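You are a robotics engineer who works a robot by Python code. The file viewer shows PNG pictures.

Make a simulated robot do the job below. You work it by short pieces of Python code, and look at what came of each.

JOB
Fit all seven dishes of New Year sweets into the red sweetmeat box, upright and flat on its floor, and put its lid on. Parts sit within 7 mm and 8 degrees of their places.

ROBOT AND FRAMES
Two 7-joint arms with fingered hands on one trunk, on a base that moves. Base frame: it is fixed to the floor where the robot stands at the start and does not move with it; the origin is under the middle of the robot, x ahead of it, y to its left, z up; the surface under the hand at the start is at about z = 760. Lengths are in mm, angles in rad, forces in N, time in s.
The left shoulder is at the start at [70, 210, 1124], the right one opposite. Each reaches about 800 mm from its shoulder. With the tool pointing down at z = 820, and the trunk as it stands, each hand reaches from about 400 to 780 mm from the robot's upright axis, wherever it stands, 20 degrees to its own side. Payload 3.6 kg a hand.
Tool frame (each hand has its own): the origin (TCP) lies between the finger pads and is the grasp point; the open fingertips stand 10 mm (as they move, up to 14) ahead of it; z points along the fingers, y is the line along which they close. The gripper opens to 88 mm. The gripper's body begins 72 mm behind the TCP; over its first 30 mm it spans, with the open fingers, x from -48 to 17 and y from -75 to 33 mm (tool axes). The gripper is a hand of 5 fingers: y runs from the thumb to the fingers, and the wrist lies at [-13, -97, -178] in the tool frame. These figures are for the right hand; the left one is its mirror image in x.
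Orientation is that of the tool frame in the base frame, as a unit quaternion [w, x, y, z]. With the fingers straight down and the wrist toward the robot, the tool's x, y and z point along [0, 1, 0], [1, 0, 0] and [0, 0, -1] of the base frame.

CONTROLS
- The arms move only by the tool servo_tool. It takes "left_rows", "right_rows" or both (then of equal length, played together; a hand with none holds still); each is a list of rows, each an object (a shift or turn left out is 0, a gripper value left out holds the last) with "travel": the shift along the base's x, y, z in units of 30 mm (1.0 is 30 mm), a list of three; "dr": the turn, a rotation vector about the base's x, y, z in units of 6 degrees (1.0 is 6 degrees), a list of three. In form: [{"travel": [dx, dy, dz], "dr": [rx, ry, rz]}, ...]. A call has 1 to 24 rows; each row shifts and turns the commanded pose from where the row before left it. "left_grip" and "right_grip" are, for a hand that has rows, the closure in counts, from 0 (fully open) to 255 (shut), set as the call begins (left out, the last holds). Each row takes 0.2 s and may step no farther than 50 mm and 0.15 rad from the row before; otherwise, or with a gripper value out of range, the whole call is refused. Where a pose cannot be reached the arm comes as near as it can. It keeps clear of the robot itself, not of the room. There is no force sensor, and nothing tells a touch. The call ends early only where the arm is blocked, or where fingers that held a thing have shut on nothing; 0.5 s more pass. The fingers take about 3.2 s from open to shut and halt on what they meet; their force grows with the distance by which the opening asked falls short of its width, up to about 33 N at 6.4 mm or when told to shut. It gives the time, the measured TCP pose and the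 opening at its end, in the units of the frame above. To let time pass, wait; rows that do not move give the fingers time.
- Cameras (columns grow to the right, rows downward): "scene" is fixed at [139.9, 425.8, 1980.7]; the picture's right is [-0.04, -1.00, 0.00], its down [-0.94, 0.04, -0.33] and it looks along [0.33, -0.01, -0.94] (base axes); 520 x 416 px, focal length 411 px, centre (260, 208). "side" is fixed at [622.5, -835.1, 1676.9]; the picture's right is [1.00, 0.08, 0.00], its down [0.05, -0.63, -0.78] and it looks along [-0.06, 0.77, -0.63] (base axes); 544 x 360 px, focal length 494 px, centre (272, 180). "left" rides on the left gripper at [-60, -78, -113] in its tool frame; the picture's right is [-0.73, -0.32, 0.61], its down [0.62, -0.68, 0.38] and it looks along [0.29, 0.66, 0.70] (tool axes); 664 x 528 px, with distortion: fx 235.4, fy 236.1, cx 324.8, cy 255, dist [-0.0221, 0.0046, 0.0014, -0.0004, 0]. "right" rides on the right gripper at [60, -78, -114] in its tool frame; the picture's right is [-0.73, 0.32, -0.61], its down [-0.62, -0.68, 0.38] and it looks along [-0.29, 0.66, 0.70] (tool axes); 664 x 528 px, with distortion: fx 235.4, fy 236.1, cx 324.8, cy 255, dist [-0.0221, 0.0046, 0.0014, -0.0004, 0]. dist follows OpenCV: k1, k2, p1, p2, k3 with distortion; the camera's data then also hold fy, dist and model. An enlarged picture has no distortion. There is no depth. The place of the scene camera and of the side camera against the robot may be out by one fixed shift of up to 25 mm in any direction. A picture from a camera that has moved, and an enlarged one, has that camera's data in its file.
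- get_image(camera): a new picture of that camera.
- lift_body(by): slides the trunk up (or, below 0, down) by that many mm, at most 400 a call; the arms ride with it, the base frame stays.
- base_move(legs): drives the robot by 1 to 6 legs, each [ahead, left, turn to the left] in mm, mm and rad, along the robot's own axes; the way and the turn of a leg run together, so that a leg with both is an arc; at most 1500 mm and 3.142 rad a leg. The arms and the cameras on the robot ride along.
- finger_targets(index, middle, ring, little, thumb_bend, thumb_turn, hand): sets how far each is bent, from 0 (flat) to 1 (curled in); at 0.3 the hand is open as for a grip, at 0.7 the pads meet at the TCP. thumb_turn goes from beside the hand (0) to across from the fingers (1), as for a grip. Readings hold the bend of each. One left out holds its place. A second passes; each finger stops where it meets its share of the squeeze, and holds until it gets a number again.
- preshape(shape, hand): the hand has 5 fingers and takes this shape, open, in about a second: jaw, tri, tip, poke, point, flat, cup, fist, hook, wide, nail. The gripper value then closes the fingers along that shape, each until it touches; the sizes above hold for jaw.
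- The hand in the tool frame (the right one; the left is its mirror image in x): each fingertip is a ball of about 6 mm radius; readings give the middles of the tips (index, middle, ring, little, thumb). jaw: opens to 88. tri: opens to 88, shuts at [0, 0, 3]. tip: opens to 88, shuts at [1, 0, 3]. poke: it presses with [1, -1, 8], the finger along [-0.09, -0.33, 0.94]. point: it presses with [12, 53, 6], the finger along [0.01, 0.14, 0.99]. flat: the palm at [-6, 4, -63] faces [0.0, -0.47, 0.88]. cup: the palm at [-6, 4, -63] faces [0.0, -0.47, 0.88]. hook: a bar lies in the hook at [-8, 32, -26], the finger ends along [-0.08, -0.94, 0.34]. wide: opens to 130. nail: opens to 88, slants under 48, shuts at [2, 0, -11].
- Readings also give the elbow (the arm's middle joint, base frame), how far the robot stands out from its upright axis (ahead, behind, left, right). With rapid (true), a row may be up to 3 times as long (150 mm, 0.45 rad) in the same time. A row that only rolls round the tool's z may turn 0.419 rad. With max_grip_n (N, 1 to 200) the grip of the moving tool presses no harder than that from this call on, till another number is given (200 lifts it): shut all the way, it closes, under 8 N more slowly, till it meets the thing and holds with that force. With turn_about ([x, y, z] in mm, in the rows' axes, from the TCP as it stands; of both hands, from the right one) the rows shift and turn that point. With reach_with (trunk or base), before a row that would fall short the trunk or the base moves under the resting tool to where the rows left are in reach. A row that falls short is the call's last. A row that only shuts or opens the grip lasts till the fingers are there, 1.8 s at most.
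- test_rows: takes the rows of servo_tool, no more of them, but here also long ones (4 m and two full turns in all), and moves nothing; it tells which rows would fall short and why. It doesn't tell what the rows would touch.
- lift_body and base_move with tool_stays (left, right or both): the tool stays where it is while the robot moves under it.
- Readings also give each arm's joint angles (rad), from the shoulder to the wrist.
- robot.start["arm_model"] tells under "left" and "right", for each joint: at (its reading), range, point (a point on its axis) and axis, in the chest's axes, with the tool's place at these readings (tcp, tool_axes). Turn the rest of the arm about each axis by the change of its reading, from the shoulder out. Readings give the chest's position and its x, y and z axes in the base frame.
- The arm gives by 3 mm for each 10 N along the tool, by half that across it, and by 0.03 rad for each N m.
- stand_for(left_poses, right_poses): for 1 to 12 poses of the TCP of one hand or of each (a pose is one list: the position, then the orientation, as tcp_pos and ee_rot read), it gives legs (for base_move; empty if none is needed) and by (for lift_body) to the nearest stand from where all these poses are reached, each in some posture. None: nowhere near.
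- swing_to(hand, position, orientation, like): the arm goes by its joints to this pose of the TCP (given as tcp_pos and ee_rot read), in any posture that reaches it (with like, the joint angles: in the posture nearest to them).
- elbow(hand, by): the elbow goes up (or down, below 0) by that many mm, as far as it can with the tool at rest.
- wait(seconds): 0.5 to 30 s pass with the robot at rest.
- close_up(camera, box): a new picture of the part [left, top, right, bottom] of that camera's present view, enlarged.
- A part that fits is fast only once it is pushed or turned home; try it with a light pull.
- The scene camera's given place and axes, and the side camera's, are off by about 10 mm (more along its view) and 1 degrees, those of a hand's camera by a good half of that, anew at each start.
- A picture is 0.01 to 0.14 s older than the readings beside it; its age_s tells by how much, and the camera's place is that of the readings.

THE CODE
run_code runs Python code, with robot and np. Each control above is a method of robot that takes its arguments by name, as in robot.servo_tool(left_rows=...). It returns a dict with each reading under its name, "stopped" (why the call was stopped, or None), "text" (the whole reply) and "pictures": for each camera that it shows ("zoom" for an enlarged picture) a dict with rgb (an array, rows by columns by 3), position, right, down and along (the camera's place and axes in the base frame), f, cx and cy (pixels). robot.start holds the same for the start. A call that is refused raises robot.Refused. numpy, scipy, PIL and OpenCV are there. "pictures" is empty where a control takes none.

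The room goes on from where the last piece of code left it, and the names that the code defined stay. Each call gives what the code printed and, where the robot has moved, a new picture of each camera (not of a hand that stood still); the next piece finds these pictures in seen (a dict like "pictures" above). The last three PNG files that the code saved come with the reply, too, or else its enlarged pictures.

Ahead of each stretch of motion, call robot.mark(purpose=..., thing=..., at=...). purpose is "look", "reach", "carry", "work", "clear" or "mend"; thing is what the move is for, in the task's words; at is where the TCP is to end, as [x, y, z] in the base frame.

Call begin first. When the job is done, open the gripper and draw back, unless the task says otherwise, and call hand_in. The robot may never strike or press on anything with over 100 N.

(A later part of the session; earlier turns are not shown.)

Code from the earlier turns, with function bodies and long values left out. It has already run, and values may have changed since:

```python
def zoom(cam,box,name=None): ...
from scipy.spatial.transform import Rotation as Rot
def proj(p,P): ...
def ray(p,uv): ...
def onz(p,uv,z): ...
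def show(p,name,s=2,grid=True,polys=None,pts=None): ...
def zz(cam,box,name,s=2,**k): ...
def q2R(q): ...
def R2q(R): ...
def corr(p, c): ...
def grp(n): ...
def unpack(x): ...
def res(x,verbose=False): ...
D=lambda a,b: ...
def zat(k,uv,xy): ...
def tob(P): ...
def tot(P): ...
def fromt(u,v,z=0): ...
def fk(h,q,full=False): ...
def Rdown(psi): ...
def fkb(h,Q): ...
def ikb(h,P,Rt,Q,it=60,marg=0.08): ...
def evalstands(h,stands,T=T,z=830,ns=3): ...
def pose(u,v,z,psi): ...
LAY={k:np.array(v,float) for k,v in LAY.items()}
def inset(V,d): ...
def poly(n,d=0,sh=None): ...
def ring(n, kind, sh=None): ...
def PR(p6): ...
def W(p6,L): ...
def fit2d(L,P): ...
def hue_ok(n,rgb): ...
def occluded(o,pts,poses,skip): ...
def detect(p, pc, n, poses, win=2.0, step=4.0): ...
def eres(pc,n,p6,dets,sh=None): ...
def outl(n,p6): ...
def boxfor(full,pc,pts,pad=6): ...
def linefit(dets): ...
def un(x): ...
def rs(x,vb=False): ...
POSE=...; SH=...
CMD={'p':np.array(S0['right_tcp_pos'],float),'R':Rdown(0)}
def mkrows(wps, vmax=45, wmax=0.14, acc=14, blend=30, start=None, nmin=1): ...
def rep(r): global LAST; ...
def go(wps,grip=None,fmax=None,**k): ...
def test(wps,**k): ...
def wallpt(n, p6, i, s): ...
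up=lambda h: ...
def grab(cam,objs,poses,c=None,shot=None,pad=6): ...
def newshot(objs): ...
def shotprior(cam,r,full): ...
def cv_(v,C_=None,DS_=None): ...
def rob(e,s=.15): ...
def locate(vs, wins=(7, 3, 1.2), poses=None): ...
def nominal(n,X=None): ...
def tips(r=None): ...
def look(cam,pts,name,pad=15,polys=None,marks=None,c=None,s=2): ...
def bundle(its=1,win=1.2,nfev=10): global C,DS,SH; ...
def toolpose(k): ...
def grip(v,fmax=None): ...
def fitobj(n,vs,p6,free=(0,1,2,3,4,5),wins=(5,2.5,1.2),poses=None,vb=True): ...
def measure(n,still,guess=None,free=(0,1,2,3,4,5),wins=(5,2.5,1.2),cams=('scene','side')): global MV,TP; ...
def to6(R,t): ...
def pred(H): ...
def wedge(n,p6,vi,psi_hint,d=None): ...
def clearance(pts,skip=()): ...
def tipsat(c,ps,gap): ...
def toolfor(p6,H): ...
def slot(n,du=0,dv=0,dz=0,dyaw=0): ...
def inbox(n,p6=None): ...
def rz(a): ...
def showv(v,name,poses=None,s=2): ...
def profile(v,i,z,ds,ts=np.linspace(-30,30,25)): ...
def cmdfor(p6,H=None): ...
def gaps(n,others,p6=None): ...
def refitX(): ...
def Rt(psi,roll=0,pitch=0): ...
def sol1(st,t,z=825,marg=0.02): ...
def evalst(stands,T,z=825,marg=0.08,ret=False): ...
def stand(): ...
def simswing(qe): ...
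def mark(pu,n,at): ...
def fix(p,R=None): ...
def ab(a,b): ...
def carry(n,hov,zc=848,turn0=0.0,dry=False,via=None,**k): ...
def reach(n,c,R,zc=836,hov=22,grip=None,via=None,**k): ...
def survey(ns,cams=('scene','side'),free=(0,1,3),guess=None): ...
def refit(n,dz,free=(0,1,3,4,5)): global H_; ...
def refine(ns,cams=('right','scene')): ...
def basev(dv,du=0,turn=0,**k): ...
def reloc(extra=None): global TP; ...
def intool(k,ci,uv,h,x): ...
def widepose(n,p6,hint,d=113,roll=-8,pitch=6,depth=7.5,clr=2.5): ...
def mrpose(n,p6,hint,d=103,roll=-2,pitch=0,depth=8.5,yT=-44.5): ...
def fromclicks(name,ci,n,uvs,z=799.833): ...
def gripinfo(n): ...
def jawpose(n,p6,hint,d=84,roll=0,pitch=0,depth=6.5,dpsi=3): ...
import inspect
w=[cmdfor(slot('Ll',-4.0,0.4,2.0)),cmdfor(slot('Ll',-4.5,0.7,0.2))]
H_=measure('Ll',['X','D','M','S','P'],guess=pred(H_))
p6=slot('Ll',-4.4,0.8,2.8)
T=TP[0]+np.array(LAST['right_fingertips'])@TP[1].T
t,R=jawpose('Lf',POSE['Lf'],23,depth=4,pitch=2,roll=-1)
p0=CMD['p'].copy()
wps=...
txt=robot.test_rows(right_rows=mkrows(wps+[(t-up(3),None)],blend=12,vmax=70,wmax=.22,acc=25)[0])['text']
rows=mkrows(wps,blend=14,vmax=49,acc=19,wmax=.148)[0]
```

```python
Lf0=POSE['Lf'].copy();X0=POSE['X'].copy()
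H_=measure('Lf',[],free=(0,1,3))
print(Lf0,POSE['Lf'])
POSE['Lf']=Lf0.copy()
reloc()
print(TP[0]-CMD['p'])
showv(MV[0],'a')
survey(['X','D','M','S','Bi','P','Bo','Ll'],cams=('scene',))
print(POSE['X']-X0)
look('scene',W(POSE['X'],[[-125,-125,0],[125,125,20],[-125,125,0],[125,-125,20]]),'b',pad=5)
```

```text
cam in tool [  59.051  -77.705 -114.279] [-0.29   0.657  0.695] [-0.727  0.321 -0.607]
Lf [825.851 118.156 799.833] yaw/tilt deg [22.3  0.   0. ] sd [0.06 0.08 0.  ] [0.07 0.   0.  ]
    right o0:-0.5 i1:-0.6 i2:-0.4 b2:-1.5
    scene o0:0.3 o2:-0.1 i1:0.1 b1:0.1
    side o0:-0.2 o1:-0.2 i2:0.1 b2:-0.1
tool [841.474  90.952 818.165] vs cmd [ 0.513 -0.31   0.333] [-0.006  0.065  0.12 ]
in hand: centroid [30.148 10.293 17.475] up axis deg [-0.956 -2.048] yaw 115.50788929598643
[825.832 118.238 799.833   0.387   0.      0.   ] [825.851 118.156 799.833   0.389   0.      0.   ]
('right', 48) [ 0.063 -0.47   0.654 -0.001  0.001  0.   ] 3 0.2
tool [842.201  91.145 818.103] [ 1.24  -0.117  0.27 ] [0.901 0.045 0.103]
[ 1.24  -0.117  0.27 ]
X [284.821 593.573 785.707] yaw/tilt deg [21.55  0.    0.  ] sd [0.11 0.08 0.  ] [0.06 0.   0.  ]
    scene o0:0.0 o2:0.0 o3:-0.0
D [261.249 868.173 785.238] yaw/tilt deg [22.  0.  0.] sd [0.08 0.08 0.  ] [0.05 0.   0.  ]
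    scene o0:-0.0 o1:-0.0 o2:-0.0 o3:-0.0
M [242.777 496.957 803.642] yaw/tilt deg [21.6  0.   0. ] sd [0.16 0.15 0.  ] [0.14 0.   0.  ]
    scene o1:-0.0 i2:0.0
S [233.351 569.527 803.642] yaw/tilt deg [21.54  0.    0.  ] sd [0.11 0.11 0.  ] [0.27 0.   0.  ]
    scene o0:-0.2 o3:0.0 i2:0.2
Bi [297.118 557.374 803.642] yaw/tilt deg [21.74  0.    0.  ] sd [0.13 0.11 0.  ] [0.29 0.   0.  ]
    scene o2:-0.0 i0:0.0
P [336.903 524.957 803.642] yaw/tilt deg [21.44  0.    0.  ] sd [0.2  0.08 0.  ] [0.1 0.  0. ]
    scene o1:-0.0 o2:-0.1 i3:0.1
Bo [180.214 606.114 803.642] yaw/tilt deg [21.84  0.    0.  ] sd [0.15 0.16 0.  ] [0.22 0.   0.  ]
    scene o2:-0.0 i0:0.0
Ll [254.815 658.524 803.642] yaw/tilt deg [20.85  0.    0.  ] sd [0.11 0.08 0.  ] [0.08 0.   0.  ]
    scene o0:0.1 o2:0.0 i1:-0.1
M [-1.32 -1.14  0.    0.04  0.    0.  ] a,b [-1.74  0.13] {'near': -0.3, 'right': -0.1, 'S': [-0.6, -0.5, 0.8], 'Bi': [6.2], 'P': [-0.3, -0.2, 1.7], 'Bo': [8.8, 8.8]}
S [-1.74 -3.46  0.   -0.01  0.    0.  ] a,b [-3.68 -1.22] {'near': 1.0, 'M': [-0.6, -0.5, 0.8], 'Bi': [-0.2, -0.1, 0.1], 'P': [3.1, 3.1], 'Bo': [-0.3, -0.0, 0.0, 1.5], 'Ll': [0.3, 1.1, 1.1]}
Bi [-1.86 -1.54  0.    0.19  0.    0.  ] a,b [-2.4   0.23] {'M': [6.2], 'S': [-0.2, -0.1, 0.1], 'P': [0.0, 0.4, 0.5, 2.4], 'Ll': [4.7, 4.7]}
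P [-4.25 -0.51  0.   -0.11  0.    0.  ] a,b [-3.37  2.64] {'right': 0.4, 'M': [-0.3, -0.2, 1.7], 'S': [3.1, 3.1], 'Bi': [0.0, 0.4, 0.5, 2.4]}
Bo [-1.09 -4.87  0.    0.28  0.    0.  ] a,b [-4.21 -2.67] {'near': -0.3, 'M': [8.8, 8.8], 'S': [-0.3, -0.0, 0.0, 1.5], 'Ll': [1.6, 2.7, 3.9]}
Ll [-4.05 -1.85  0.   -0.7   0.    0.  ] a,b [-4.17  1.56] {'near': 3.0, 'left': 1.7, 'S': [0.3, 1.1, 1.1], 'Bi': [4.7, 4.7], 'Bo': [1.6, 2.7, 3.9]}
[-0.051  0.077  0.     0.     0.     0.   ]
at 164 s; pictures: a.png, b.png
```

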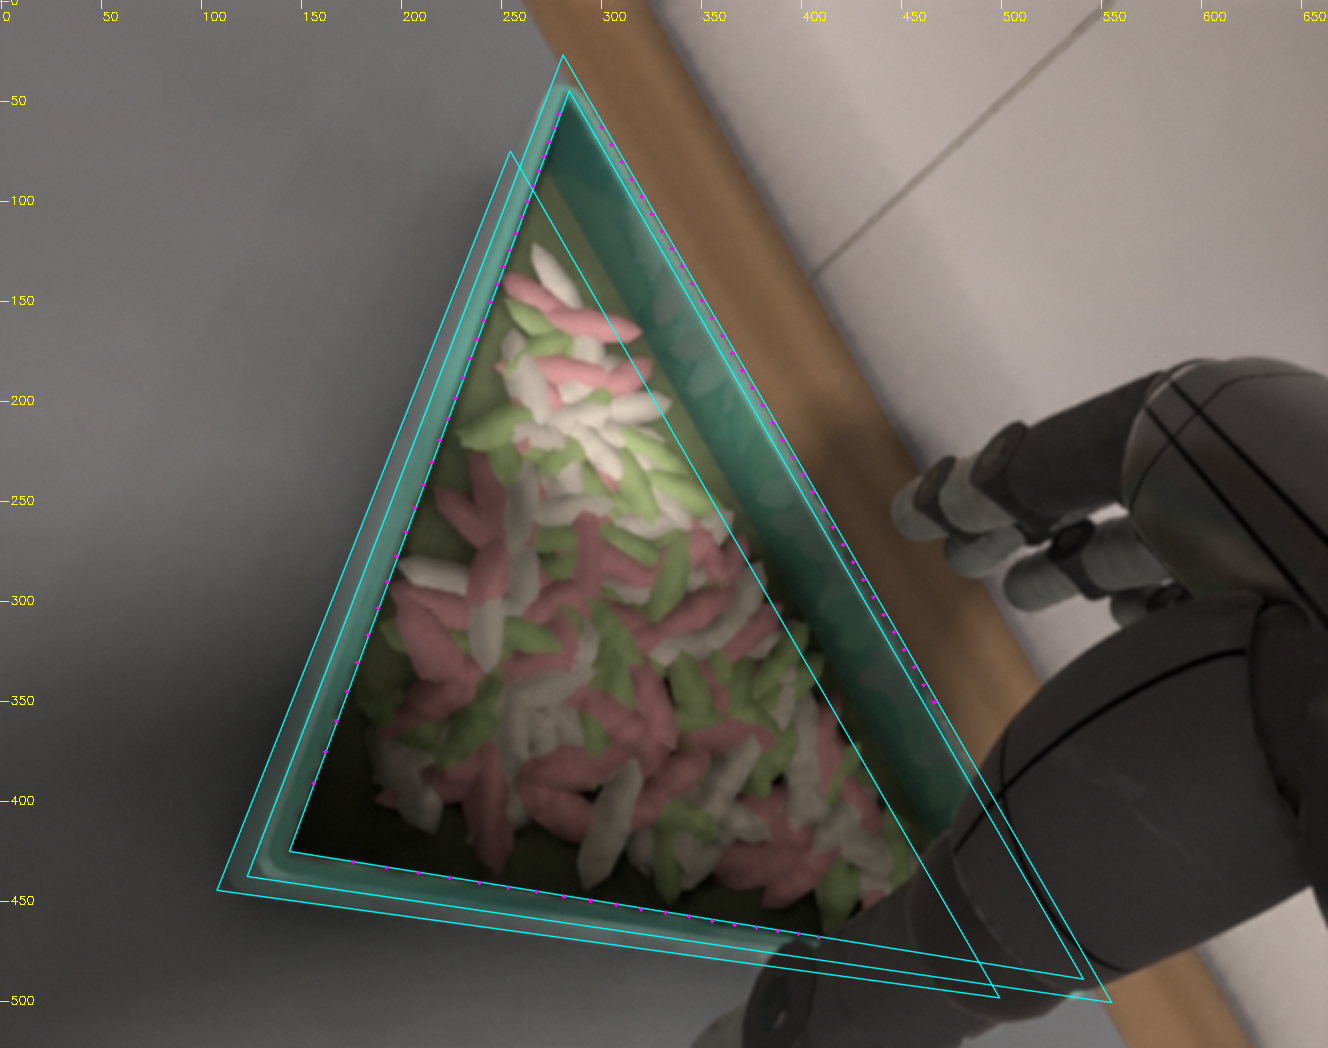

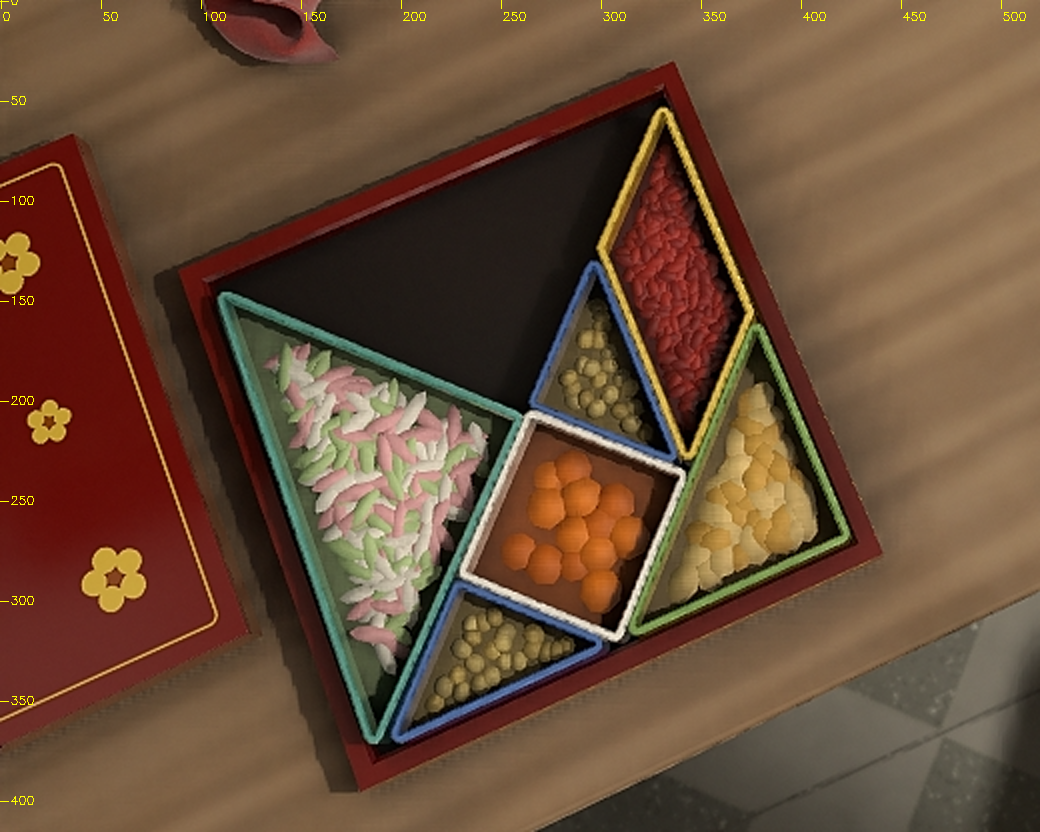

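```python
go([fix(t,R)],vmax=14,acc=9)
grip(255,fmax=30)
H_=measure('Lf',[])
gripinfo('Lf')
showv(MV[0],'a')
```

```text
t 165.6 stopped None tcp [840.3  91.8 793.4] err [ 0.579  0.421 -2.163] rot err deg [-0.193  0.081  0.197]
 gap 87.3 [0.31, 0.3, 0.3, 0.3, 0.29, 0.97] [[5.6, 49.4, 3.0], [-8.5, 49.9, 2.8], [-22.5, 50.6, -0.5], [-35.8, 47.1, -15.9], [0.1, -50.9, 0.8]]
 q [1.836, 1.642, -2.58, 0.733, 2.73, -0.642, -1.018] elbow [518.3, -12.5, 1097.0] base [8.6, 78.2, 1.257] chest [8.1, 79.5, 1124.2]
t 167.4 stopped None tcp [841.2  91.2 796.1] err [ 1.479 -0.179  0.537] rot err deg [ 0.232 -0.089 -0.057]
 gap 56.7 [0.32, 0.43, 0.42, 0.44, 0.5, 1.0] [[3.3, 46.0, 2.7], [-8.7, 36.3, 3.0], [-22.9, 37.4, 0.1], [-35.5, 38.5, -12.0], [-1.1, -35.8, 2.2]]
 q [1.834, 1.653, -2.559, 0.74, 2.709, -0.641, -1.009] elbow [522.0, -14.2, 1097.4] base [8.6, 78.2, 1.257] chest [7.7, 79.1, 1124.2]
cam in tool [  59.825  -78.584 -113.95 ] [-0.289  0.656  0.697] [-0.727  0.323 -0.606]
Lf [825.394 118.828 799.613] yaw/tilt deg [22.3  -0.05  0.17] sd [0.08 0.08 0.11] [0.1  0.14 0.14]
    right o0:-0.4 i1:-0.1 i2:0.1
    scene o0:0.2 o2:0.1 i1:0.1 b1:0.0
    side o0:-0.1 o1:-0.2 i2:-0.1 b2:-0.1
tool [840.572  90.986 795.928] vs cmd [ 0.85  -0.393  0.366] [ 0.345  0.024 -0.107]
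in hand: centroid [29.946 10.151 -4.39 ] up axis deg [-0.851 -1.577] yaw 115.20488283904261
along bisector [88.8 76.3 62.2 49.9 80.6] depth [ 7.7  7.5  4.5 -7.8  4.9] [('Lf', 1.7), ('Lf', -2.0), ('Lf', 5.1), ('Lf', 11.7), ('Lf', -3.2)]
at 167 s; pictures: scene, right, side, a.png
```

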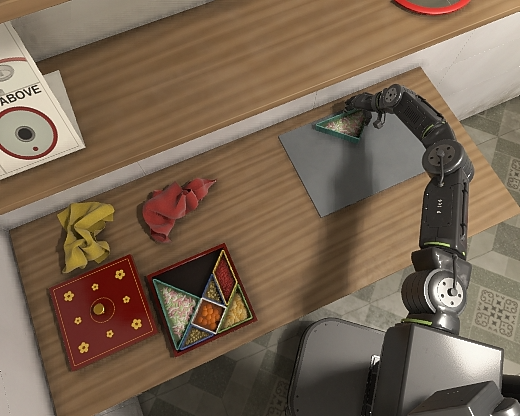

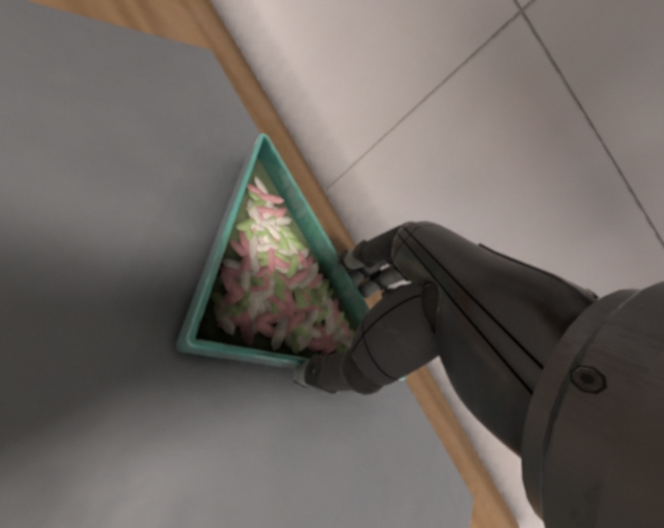

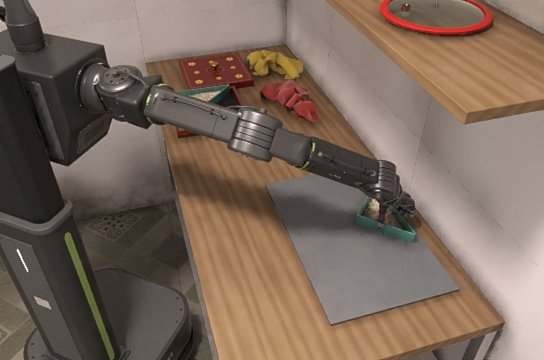

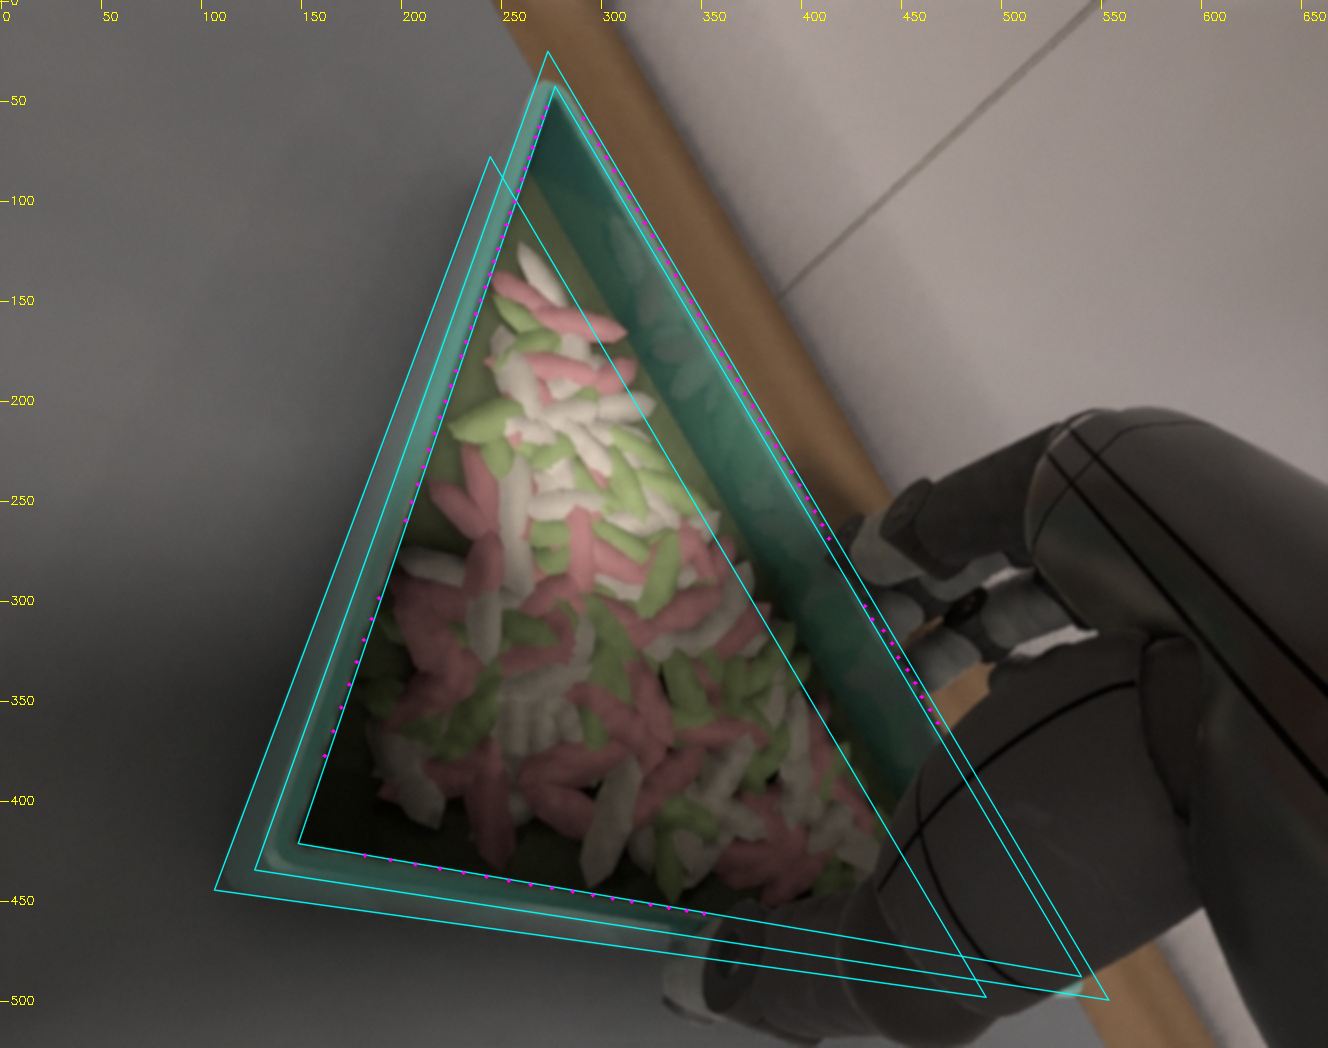

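```python
mark('carry','Lf',toolfor(slot('Lf',-2,0,7),H_)[0])
Hg=H_
# roll the hand up a little on the way, to meet the droop
Rr=Rot.from_rotvec(CMD['R'][:,1]*np.radians(4)).as_matrix()
Rn=Rr@CMD['R'];print(Rn[:,0],CMD['R'][:,0])
if Rn[2,0]<CMD['R'][2,0]: Rn=Rr.T@CMD['R']
go([(CMD['p']+up(28),Rn)],vmax=7,acc=3.5,wmax=.03)
g=pred(H_)
H_=measure('Lf',[],guess=g,wins=(8,5,2.5,1.2))
gripinfo('Lf')
showv(MV[0],'a')
look('side',outl('Lf',POSE['Lf'])[0],'b',pad=25,polys=outl('Lf',POSE['Lf']))
```

```text
[-0.736  0.675  0.052] [-0.739  0.674 -0.018]
t 169.1 stopped None tcp [840.8  90.7 821.3] err [ 1.079 -0.679 -2.263] rot err deg [-0.298 -0.315  0.126]
 gap 53.3 [0.34, 0.42, 0.42, 0.44, 0.54, 0.99] [[6.0, 42.4, 4.2], [-8.7, 36.3, 3.0], [-22.9, 37.4, 0.1], [-35.5, 38.5, -12.0], [0.1, -34.7, 3.3]]
 q [1.812, 1.682, -2.384, 0.707, 2.566, -0.768, -0.93] elbow [519.0, -20.0, 1100.6] base [8.6, 78.2, 1.257] chest [8.7, 79.5, 1124.1]
cam in tool [  60.454  -77.916 -114.306] [-0.29   0.657  0.695] [-0.727  0.322 -0.607]
Lf [823.277 121.104 817.414] yaw/tilt deg [24.26 -9.21 -6.91] sd [0.1  0.11 0.13] [0.11 0.16 0.16]
    right o0:-0.9 o1:0.4 i2:-0.1
    scene o0:0.6 i1:0.1 b1:0.1
    side o0:0.1 o1:-0.2 i2:-0.2 b2:-0.1
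tool [840.354  91.031 821.484] vs cmd [ 0.633 -0.348 -2.079] [-0.12  -0.284  0.036]
in hand: centroid [32.675 10.827  5.264] up axis deg [13.87   0.308] yaw 112.94043052736647
along bisector [88.2 73.6 59.1 44.  80.9] depth [ 5.3  7.7  8.3 -0.4  6.2] [('Lf', -2.3), ('Lf', -2.0), ('Lf', 4.8), ('Lf', 11.4), ('Lf', -2.4)]
at 169 s; pictures: scene, right, side, a.png, b.png
```

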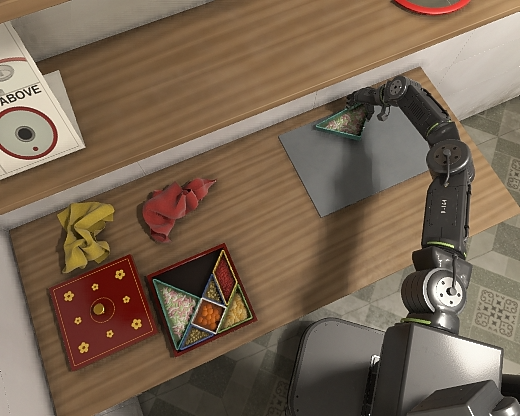

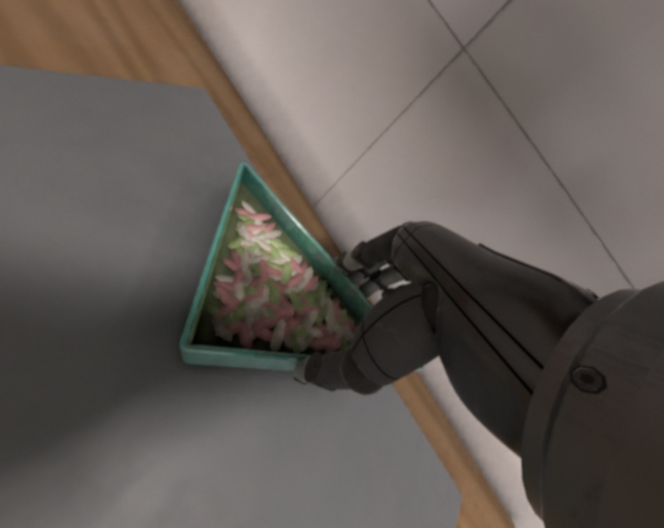

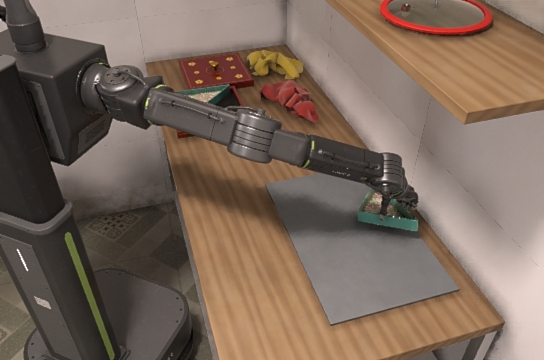

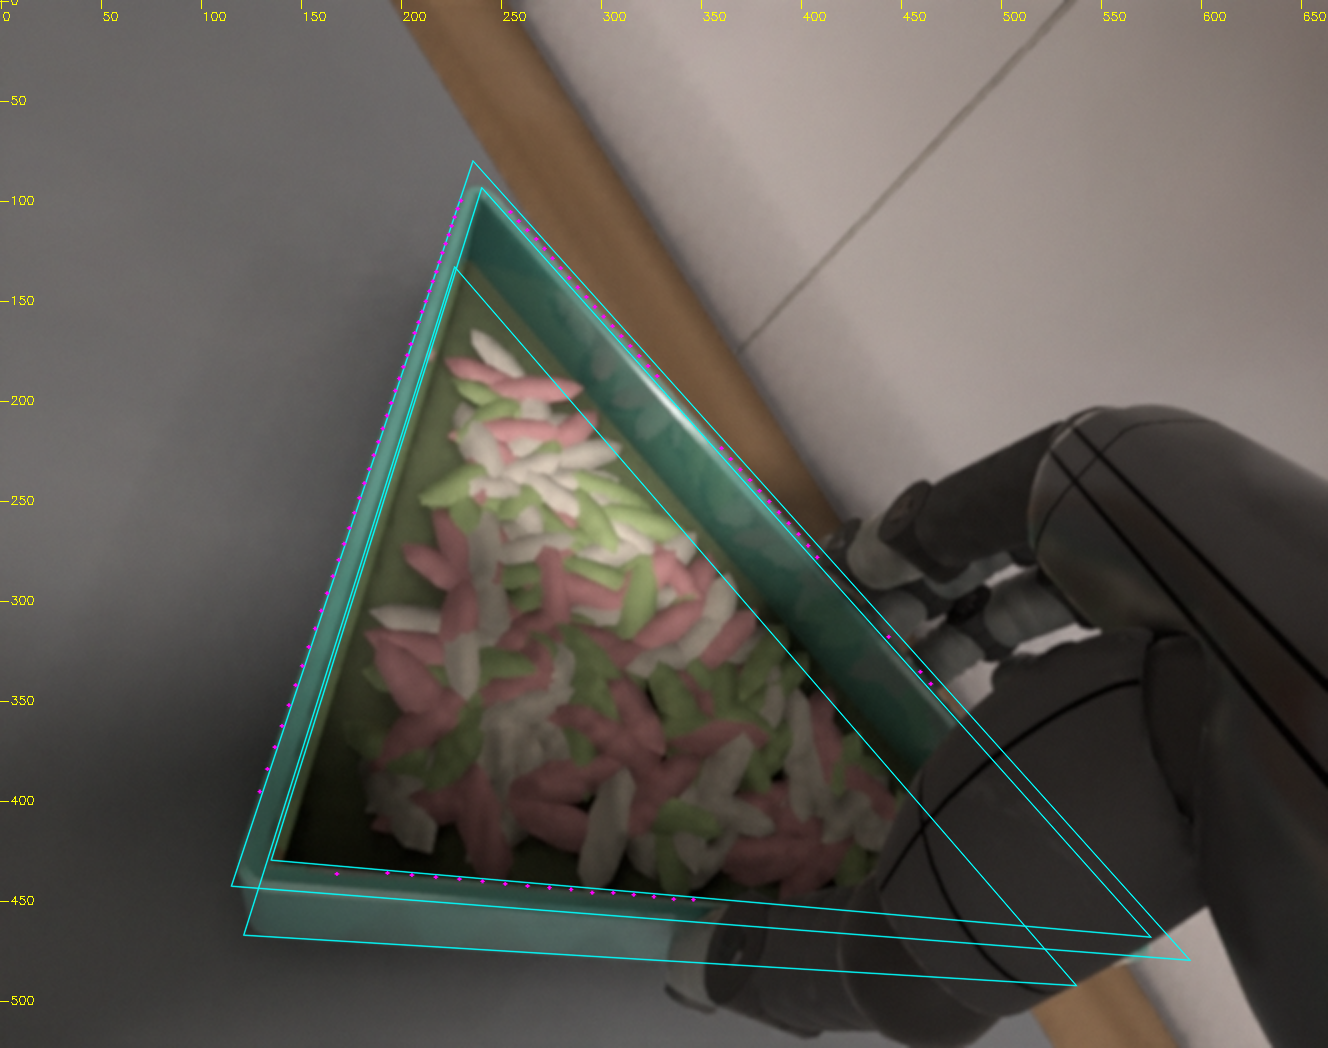

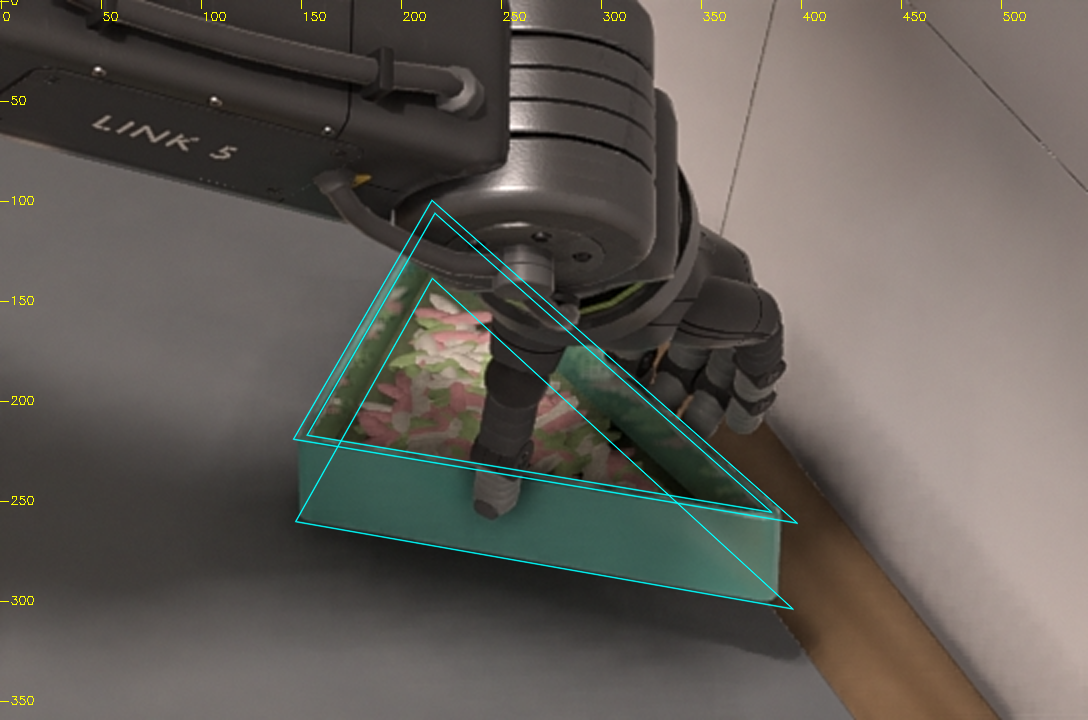

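```python
def corners(n,p6=None):
    p6=POSE[n] if p6 is None else p6
    return W(p6,np.c_[poly(n,1.5),np.full(len(LAY[n]),-SH['H'])])
print(corners('Lf')[:,2]-768.8)
H_=measure('Lf',[],wins=(3,2,1.2))
print(corners('Lf')[:,2]-768.8)
showv(MV[0],'a')
```

```text
[40.099 -0.688 15.145]
cam in tool [  60.454  -77.916 -114.306] [-0.29   0.657  0.695] [-0.727  0.322 -0.607]
Lf [823.292 121.062 817.341] yaw/tilt deg [24.18 -9.49 -6.89] sd [0.11 0.12 0.14] [0.11 0.15 0.16]
    right o0:-0.8 o1:0.4 i2:-0.1
    scene o0:0.7 i1:0.1 b1:0.1
    side o0:0.1 o1:-0.2 i2:-0.1 b2:-0.1
tool [840.354  91.031 821.484] vs cmd [ 0.633 -0.348 -2.079] [-0.12  -0.284  0.036]
in hand: centroid [32.632 10.808  5.336] up axis deg [14.042  0.526] yaw 113.03185392617871
[40.423 -1.248 15.236]
at 169 s; pictures: a.png
```

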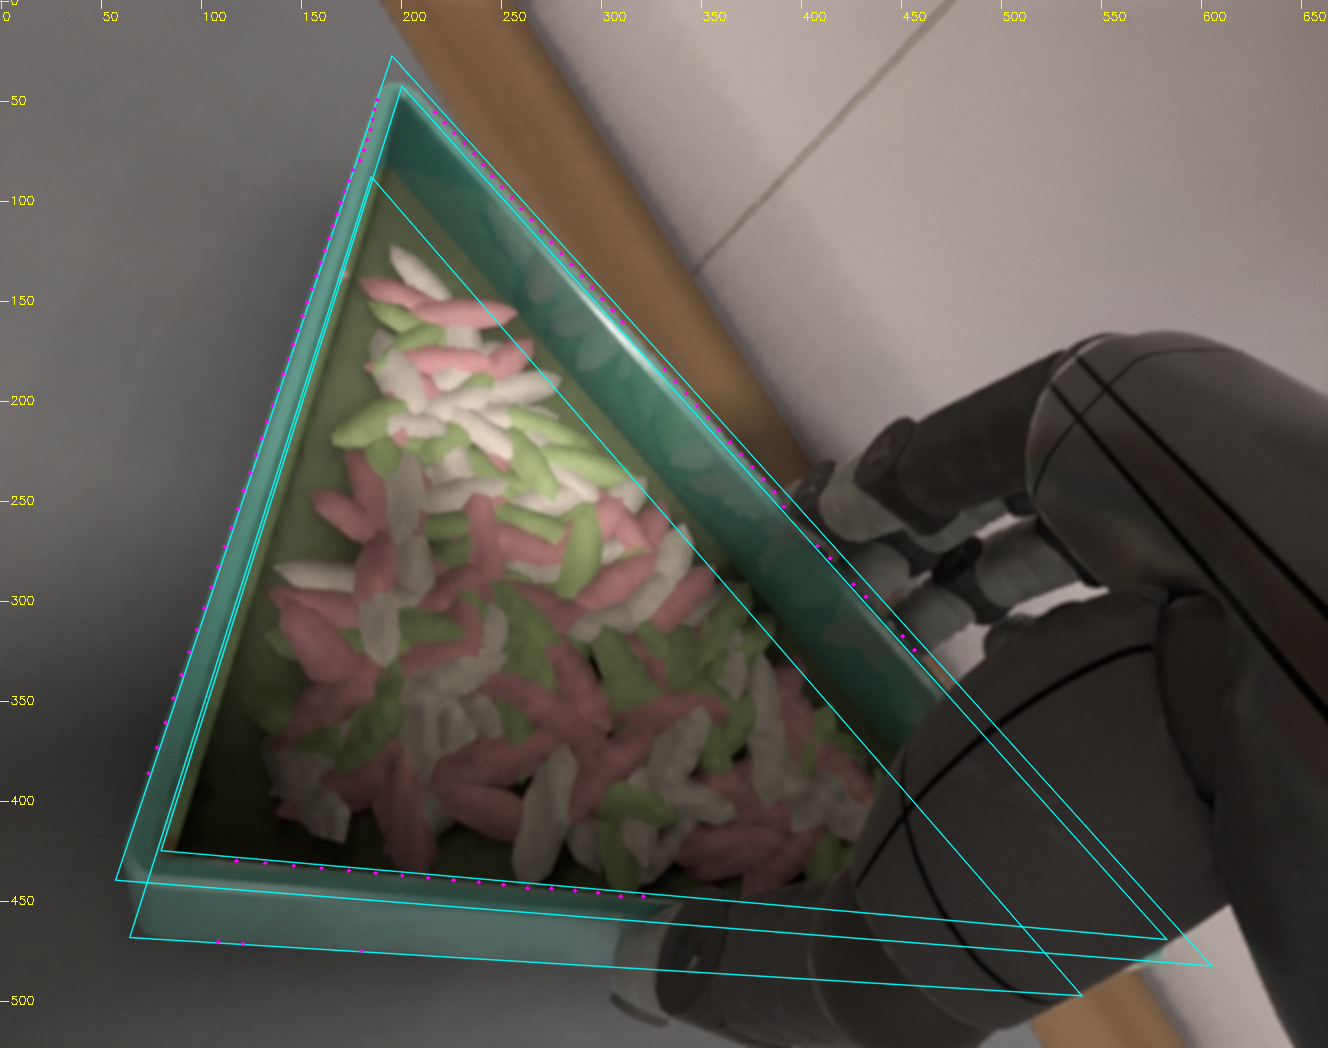

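```python
pg=CMD['p']-up(28.3)
Rg=(Rr if np.allclose(Rn,Rr.T@(Rr@Rn)) else Rr)
Rback=Rr.T@Rn if (Rr.T@Rn)[2,0]<Rn[2,0] else Rr@Rn
mark('mend','Lf',pg-up(4.5))
go([(pg,Rback)],vmax=8,acc=3.5,wmax=.03)
grip(0)
g=Lf0.copy();g[3]+=np.radians(1.5)
H_=measure('Lf',[],guess=g,free=(0,1,3),wins=(6,4,2.5,1.2))
reloc()
gripinfo('Lf')
showv(MV[0],'a')
```

```text
t 170.8 stopped None tcp [839.6  90.4 798.8] err [-0.121 -0.979  3.537] rot err deg [ 0.403 -0.283 -0.31 ]
 gap 52.6 [0.34, 0.43, 0.42, 0.44, 0.55, 0.99] [[4.6, 44.2, 3.8], [-10.0, 34.4, 2.3], [-22.9, 37.4, 0.1], [-35.5, 38.5, -12.0], [0.1, -34.7, 3.3]]
 q [1.826, 1.658, -2.538, 0.745, 2.697, -0.637, -0.998] elbow [520.0, -16.8, 1100.7] base [8.5, 78.2, 1.257] chest [6.2, 78.5, 1124.4]
t 172.5 stopped None tcp [838.6  91.7 795.2] err [-1.121  0.321 -0.063] rot err deg [ 0.058  0.098 -0.208]
 gap 83.7 [0.3, 0.3, 0.3, 0.33, 0.32, 0.98] [[4.6, 49.9, 1.9], [-8.6, 50.2, 2.7], [-23.1, 51.2, 0.3], [-35.0, 46.0, -14.4], [0.1, -50.4, 0.3]]
 q [1.819, 1.656, -2.539, 0.75, 2.688, -0.632, -0.99] elbow [520.0, -16.8, 1100.7] base [8.6, 78.2, 1.257] chest [8.8, 79.8, 1123.5]
cam in tool [  59.257  -77.937 -114.108] [-0.291  0.657  0.696] [-0.726  0.322 -0.608]
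Lf [821.11  121.578 799.833] yaw/tilt deg [24.67  0.    0.  ] sd [0.06 0.08 0.  ] [0.07 0.   0.  ]
    right o0:-0.8 i1:-0.8 i2:-0.8 b2:-1.2
    scene o0:0.2 o2:-0.2 i1:0.1 b1:0.1
    side o0:0.1 o1:-0.2 i2:-0.1 b2:-0.1
tool [838.662  91.365 795.3  ] vs cmd [-1.059 -0.014  0.038] [ 0.125  0.086 -0.305]
in hand: centroid [33.313 10.135 -5.379] up axis deg [-0.862 -1.93 ] yaw 112.65329473143514
('right', 52) [ 0.311 -0.823  0.968 -0.001  0.001 -0.003] 3 0.4
tool [839.709  91.815 795.262] [-0.012  0.436 -0.   ] [1.109 0.115 0.062]
along bisector [84.7 71.4 57.  45.3 79.9] depth [ 8.3  8.8  6.2 -8.9  3.1] [('Lf', 6.7), ('Lf', 12.1), ('Lf', 18.6), ('Lf', 18.8), ('Lf', 10.9)]
at 173 s; pictures: scene, right, side, a.png
```

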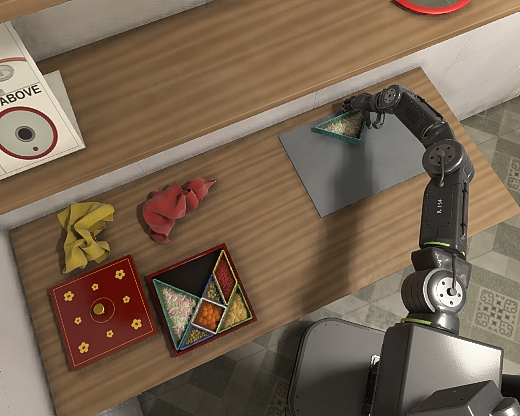

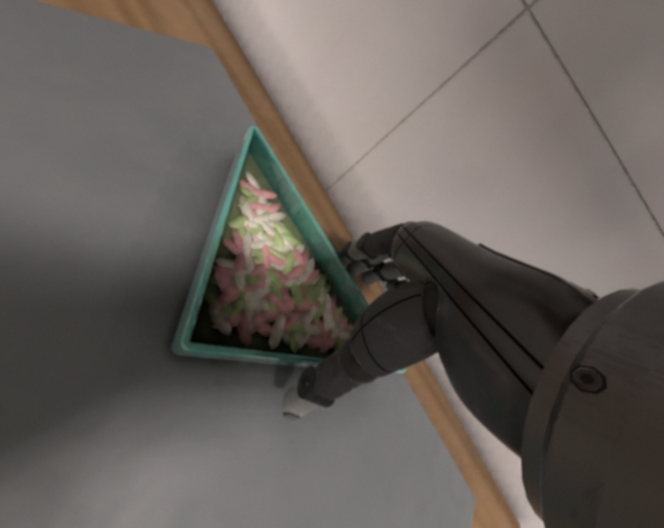

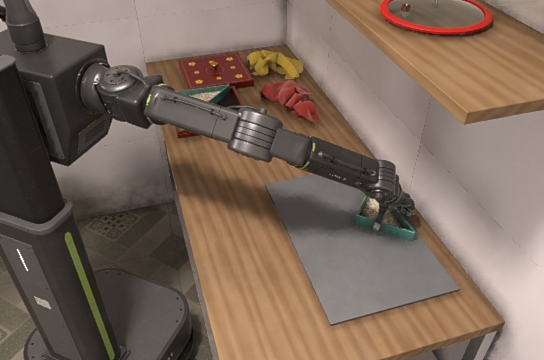

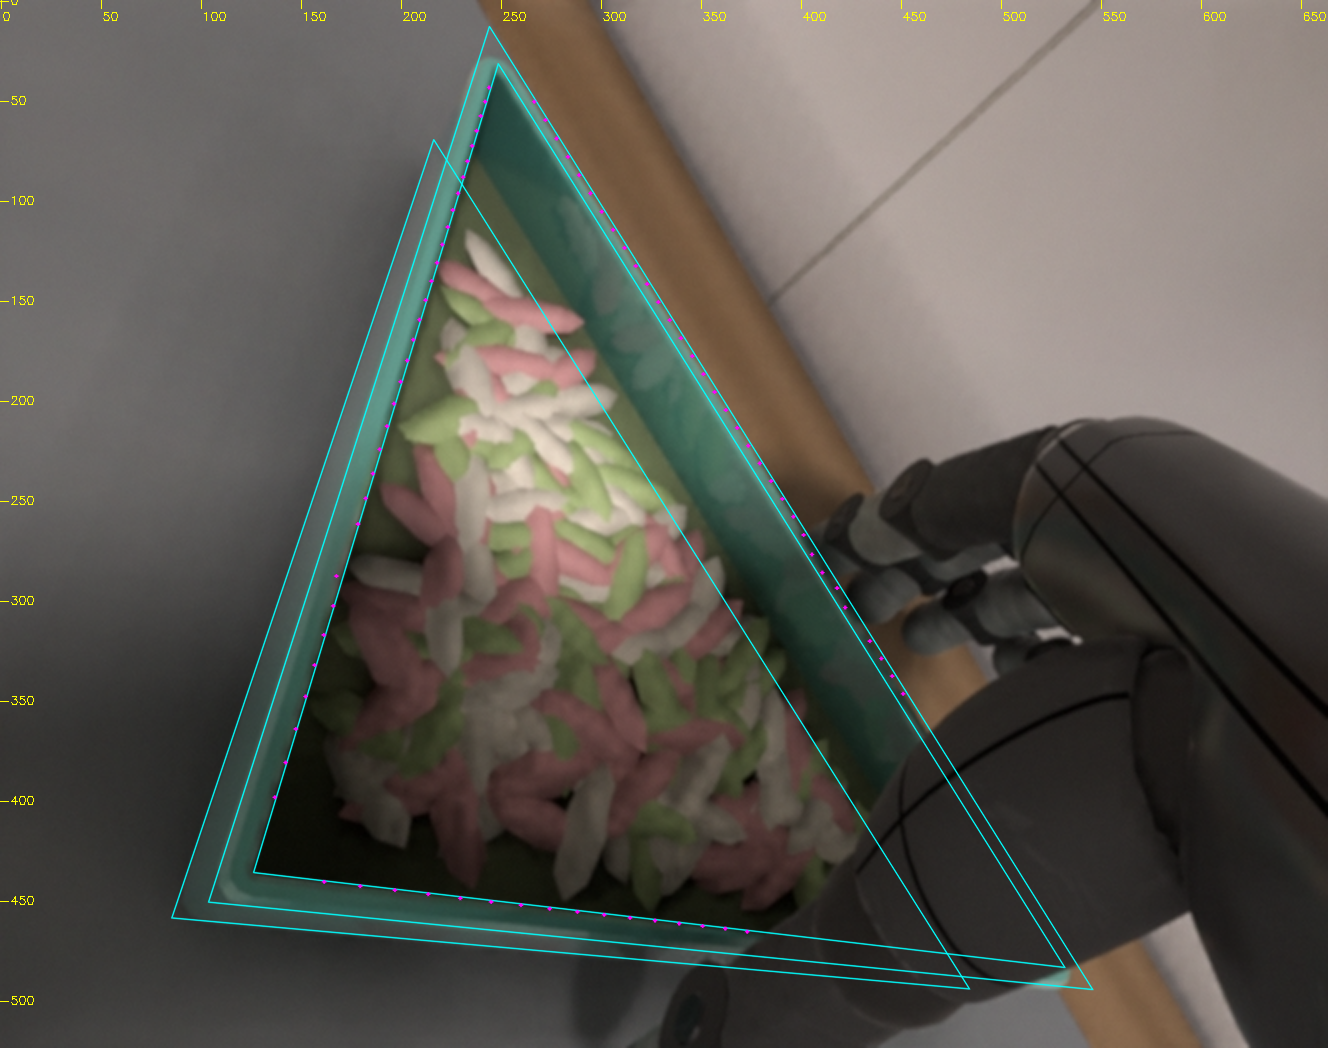

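```python
t,R=jawpose('Lf',POSE['Lf'],23,depth=8.3,pitch=0,roll=0)
mark('mend','Lf',t)
go([fix(t,R)],vmax=5,acc=5,wmax=.04)
grip(255,fmax=30)
H_=measure('Lf',[])
gripinfo('Lf')
showv(MV[0],'a')
```

```text
t 173.7 stopped None tcp [837.   94.6 792.8] err [-0.405 -0.246  1.267] rot err deg [-0.38  -0.344 -0.046]
 gap 85.1 [0.31, 0.3, 0.3, 0.33, 0.34, 0.99] [[4.6, 49.9, 1.9], [-8.6, 50.2, 2.7], [-23.1, 51.2, 0.3], [-35.0, 46.0, -14.4], [0.1, -50.4, 0.3]]
 q [1.794, 1.656, -2.552, 0.754, 2.831, -0.637, -1.133] elbow [519.6, -19.9, 1098.0] base [8.6, 78.2, 1.257] chest [8.8, 79.8, 1123.6]
t 175.9 stopped None tcp [836.9  94.7 792.3] err [-0.505 -0.146  0.767] rot err deg [-0.165 -0.422 -0.193]
 gap 69.5 [0.38, 0.44, 0.46, 0.45, 0.36, 0.99] [[5.2, 40.7, 2.8], [-8.9, 33.3, 3.0], [-23.9, 33.7, -0.1], [-35.9, 34.2, -9.4], [-1.5, -37.5, 4.6]]
 q [1.796, 1.66, -2.55, 0.759, 2.829, -0.632, -1.134] elbow [517.5, -18.9, 1098.3] base [8.6, 78.2, 1.257] chest [8.9, 79.7, 1123.6]
cam in tool [  59.997  -78.05  -114.068] [-0.291  0.658  0.695] [-0.725  0.322 -0.609]
Lf [818.994 121.727 799.735] yaw/tilt deg [24.   -0.39  0.13] sd [0.08 0.08 0.11] [0.1  0.13 0.15]
    right o0:-0.4 i1:0.1 i2:-0.3 b2:0.2
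    scene o0:0.3 o2:-0.1 i1:-0.1 b1:0.1
    side o0:0.1 o1:0.1 i2:-0.1 b2:-0.2
tool [836.769  94.699 792.489] vs cmd [-0.636 -0.147  0.956] [-0.066 -0.493 -0.241]
in hand: centroid [30.905  9.413 -7.429] up axis deg [-0.275  0.664] yaw 116.17950485327282
along bisector [90.1 75.6 60.7 48.7 78.4] depth [ 9.7 10.   6.8 -2.6 12.4] [('Lf', -2.5), ('Lf', -2.9), ('Lf', 4.1), ('Lf', 9.7), ('Lf', -2.3)]
at 176 s; pictures: scene, right, side, a.png
```

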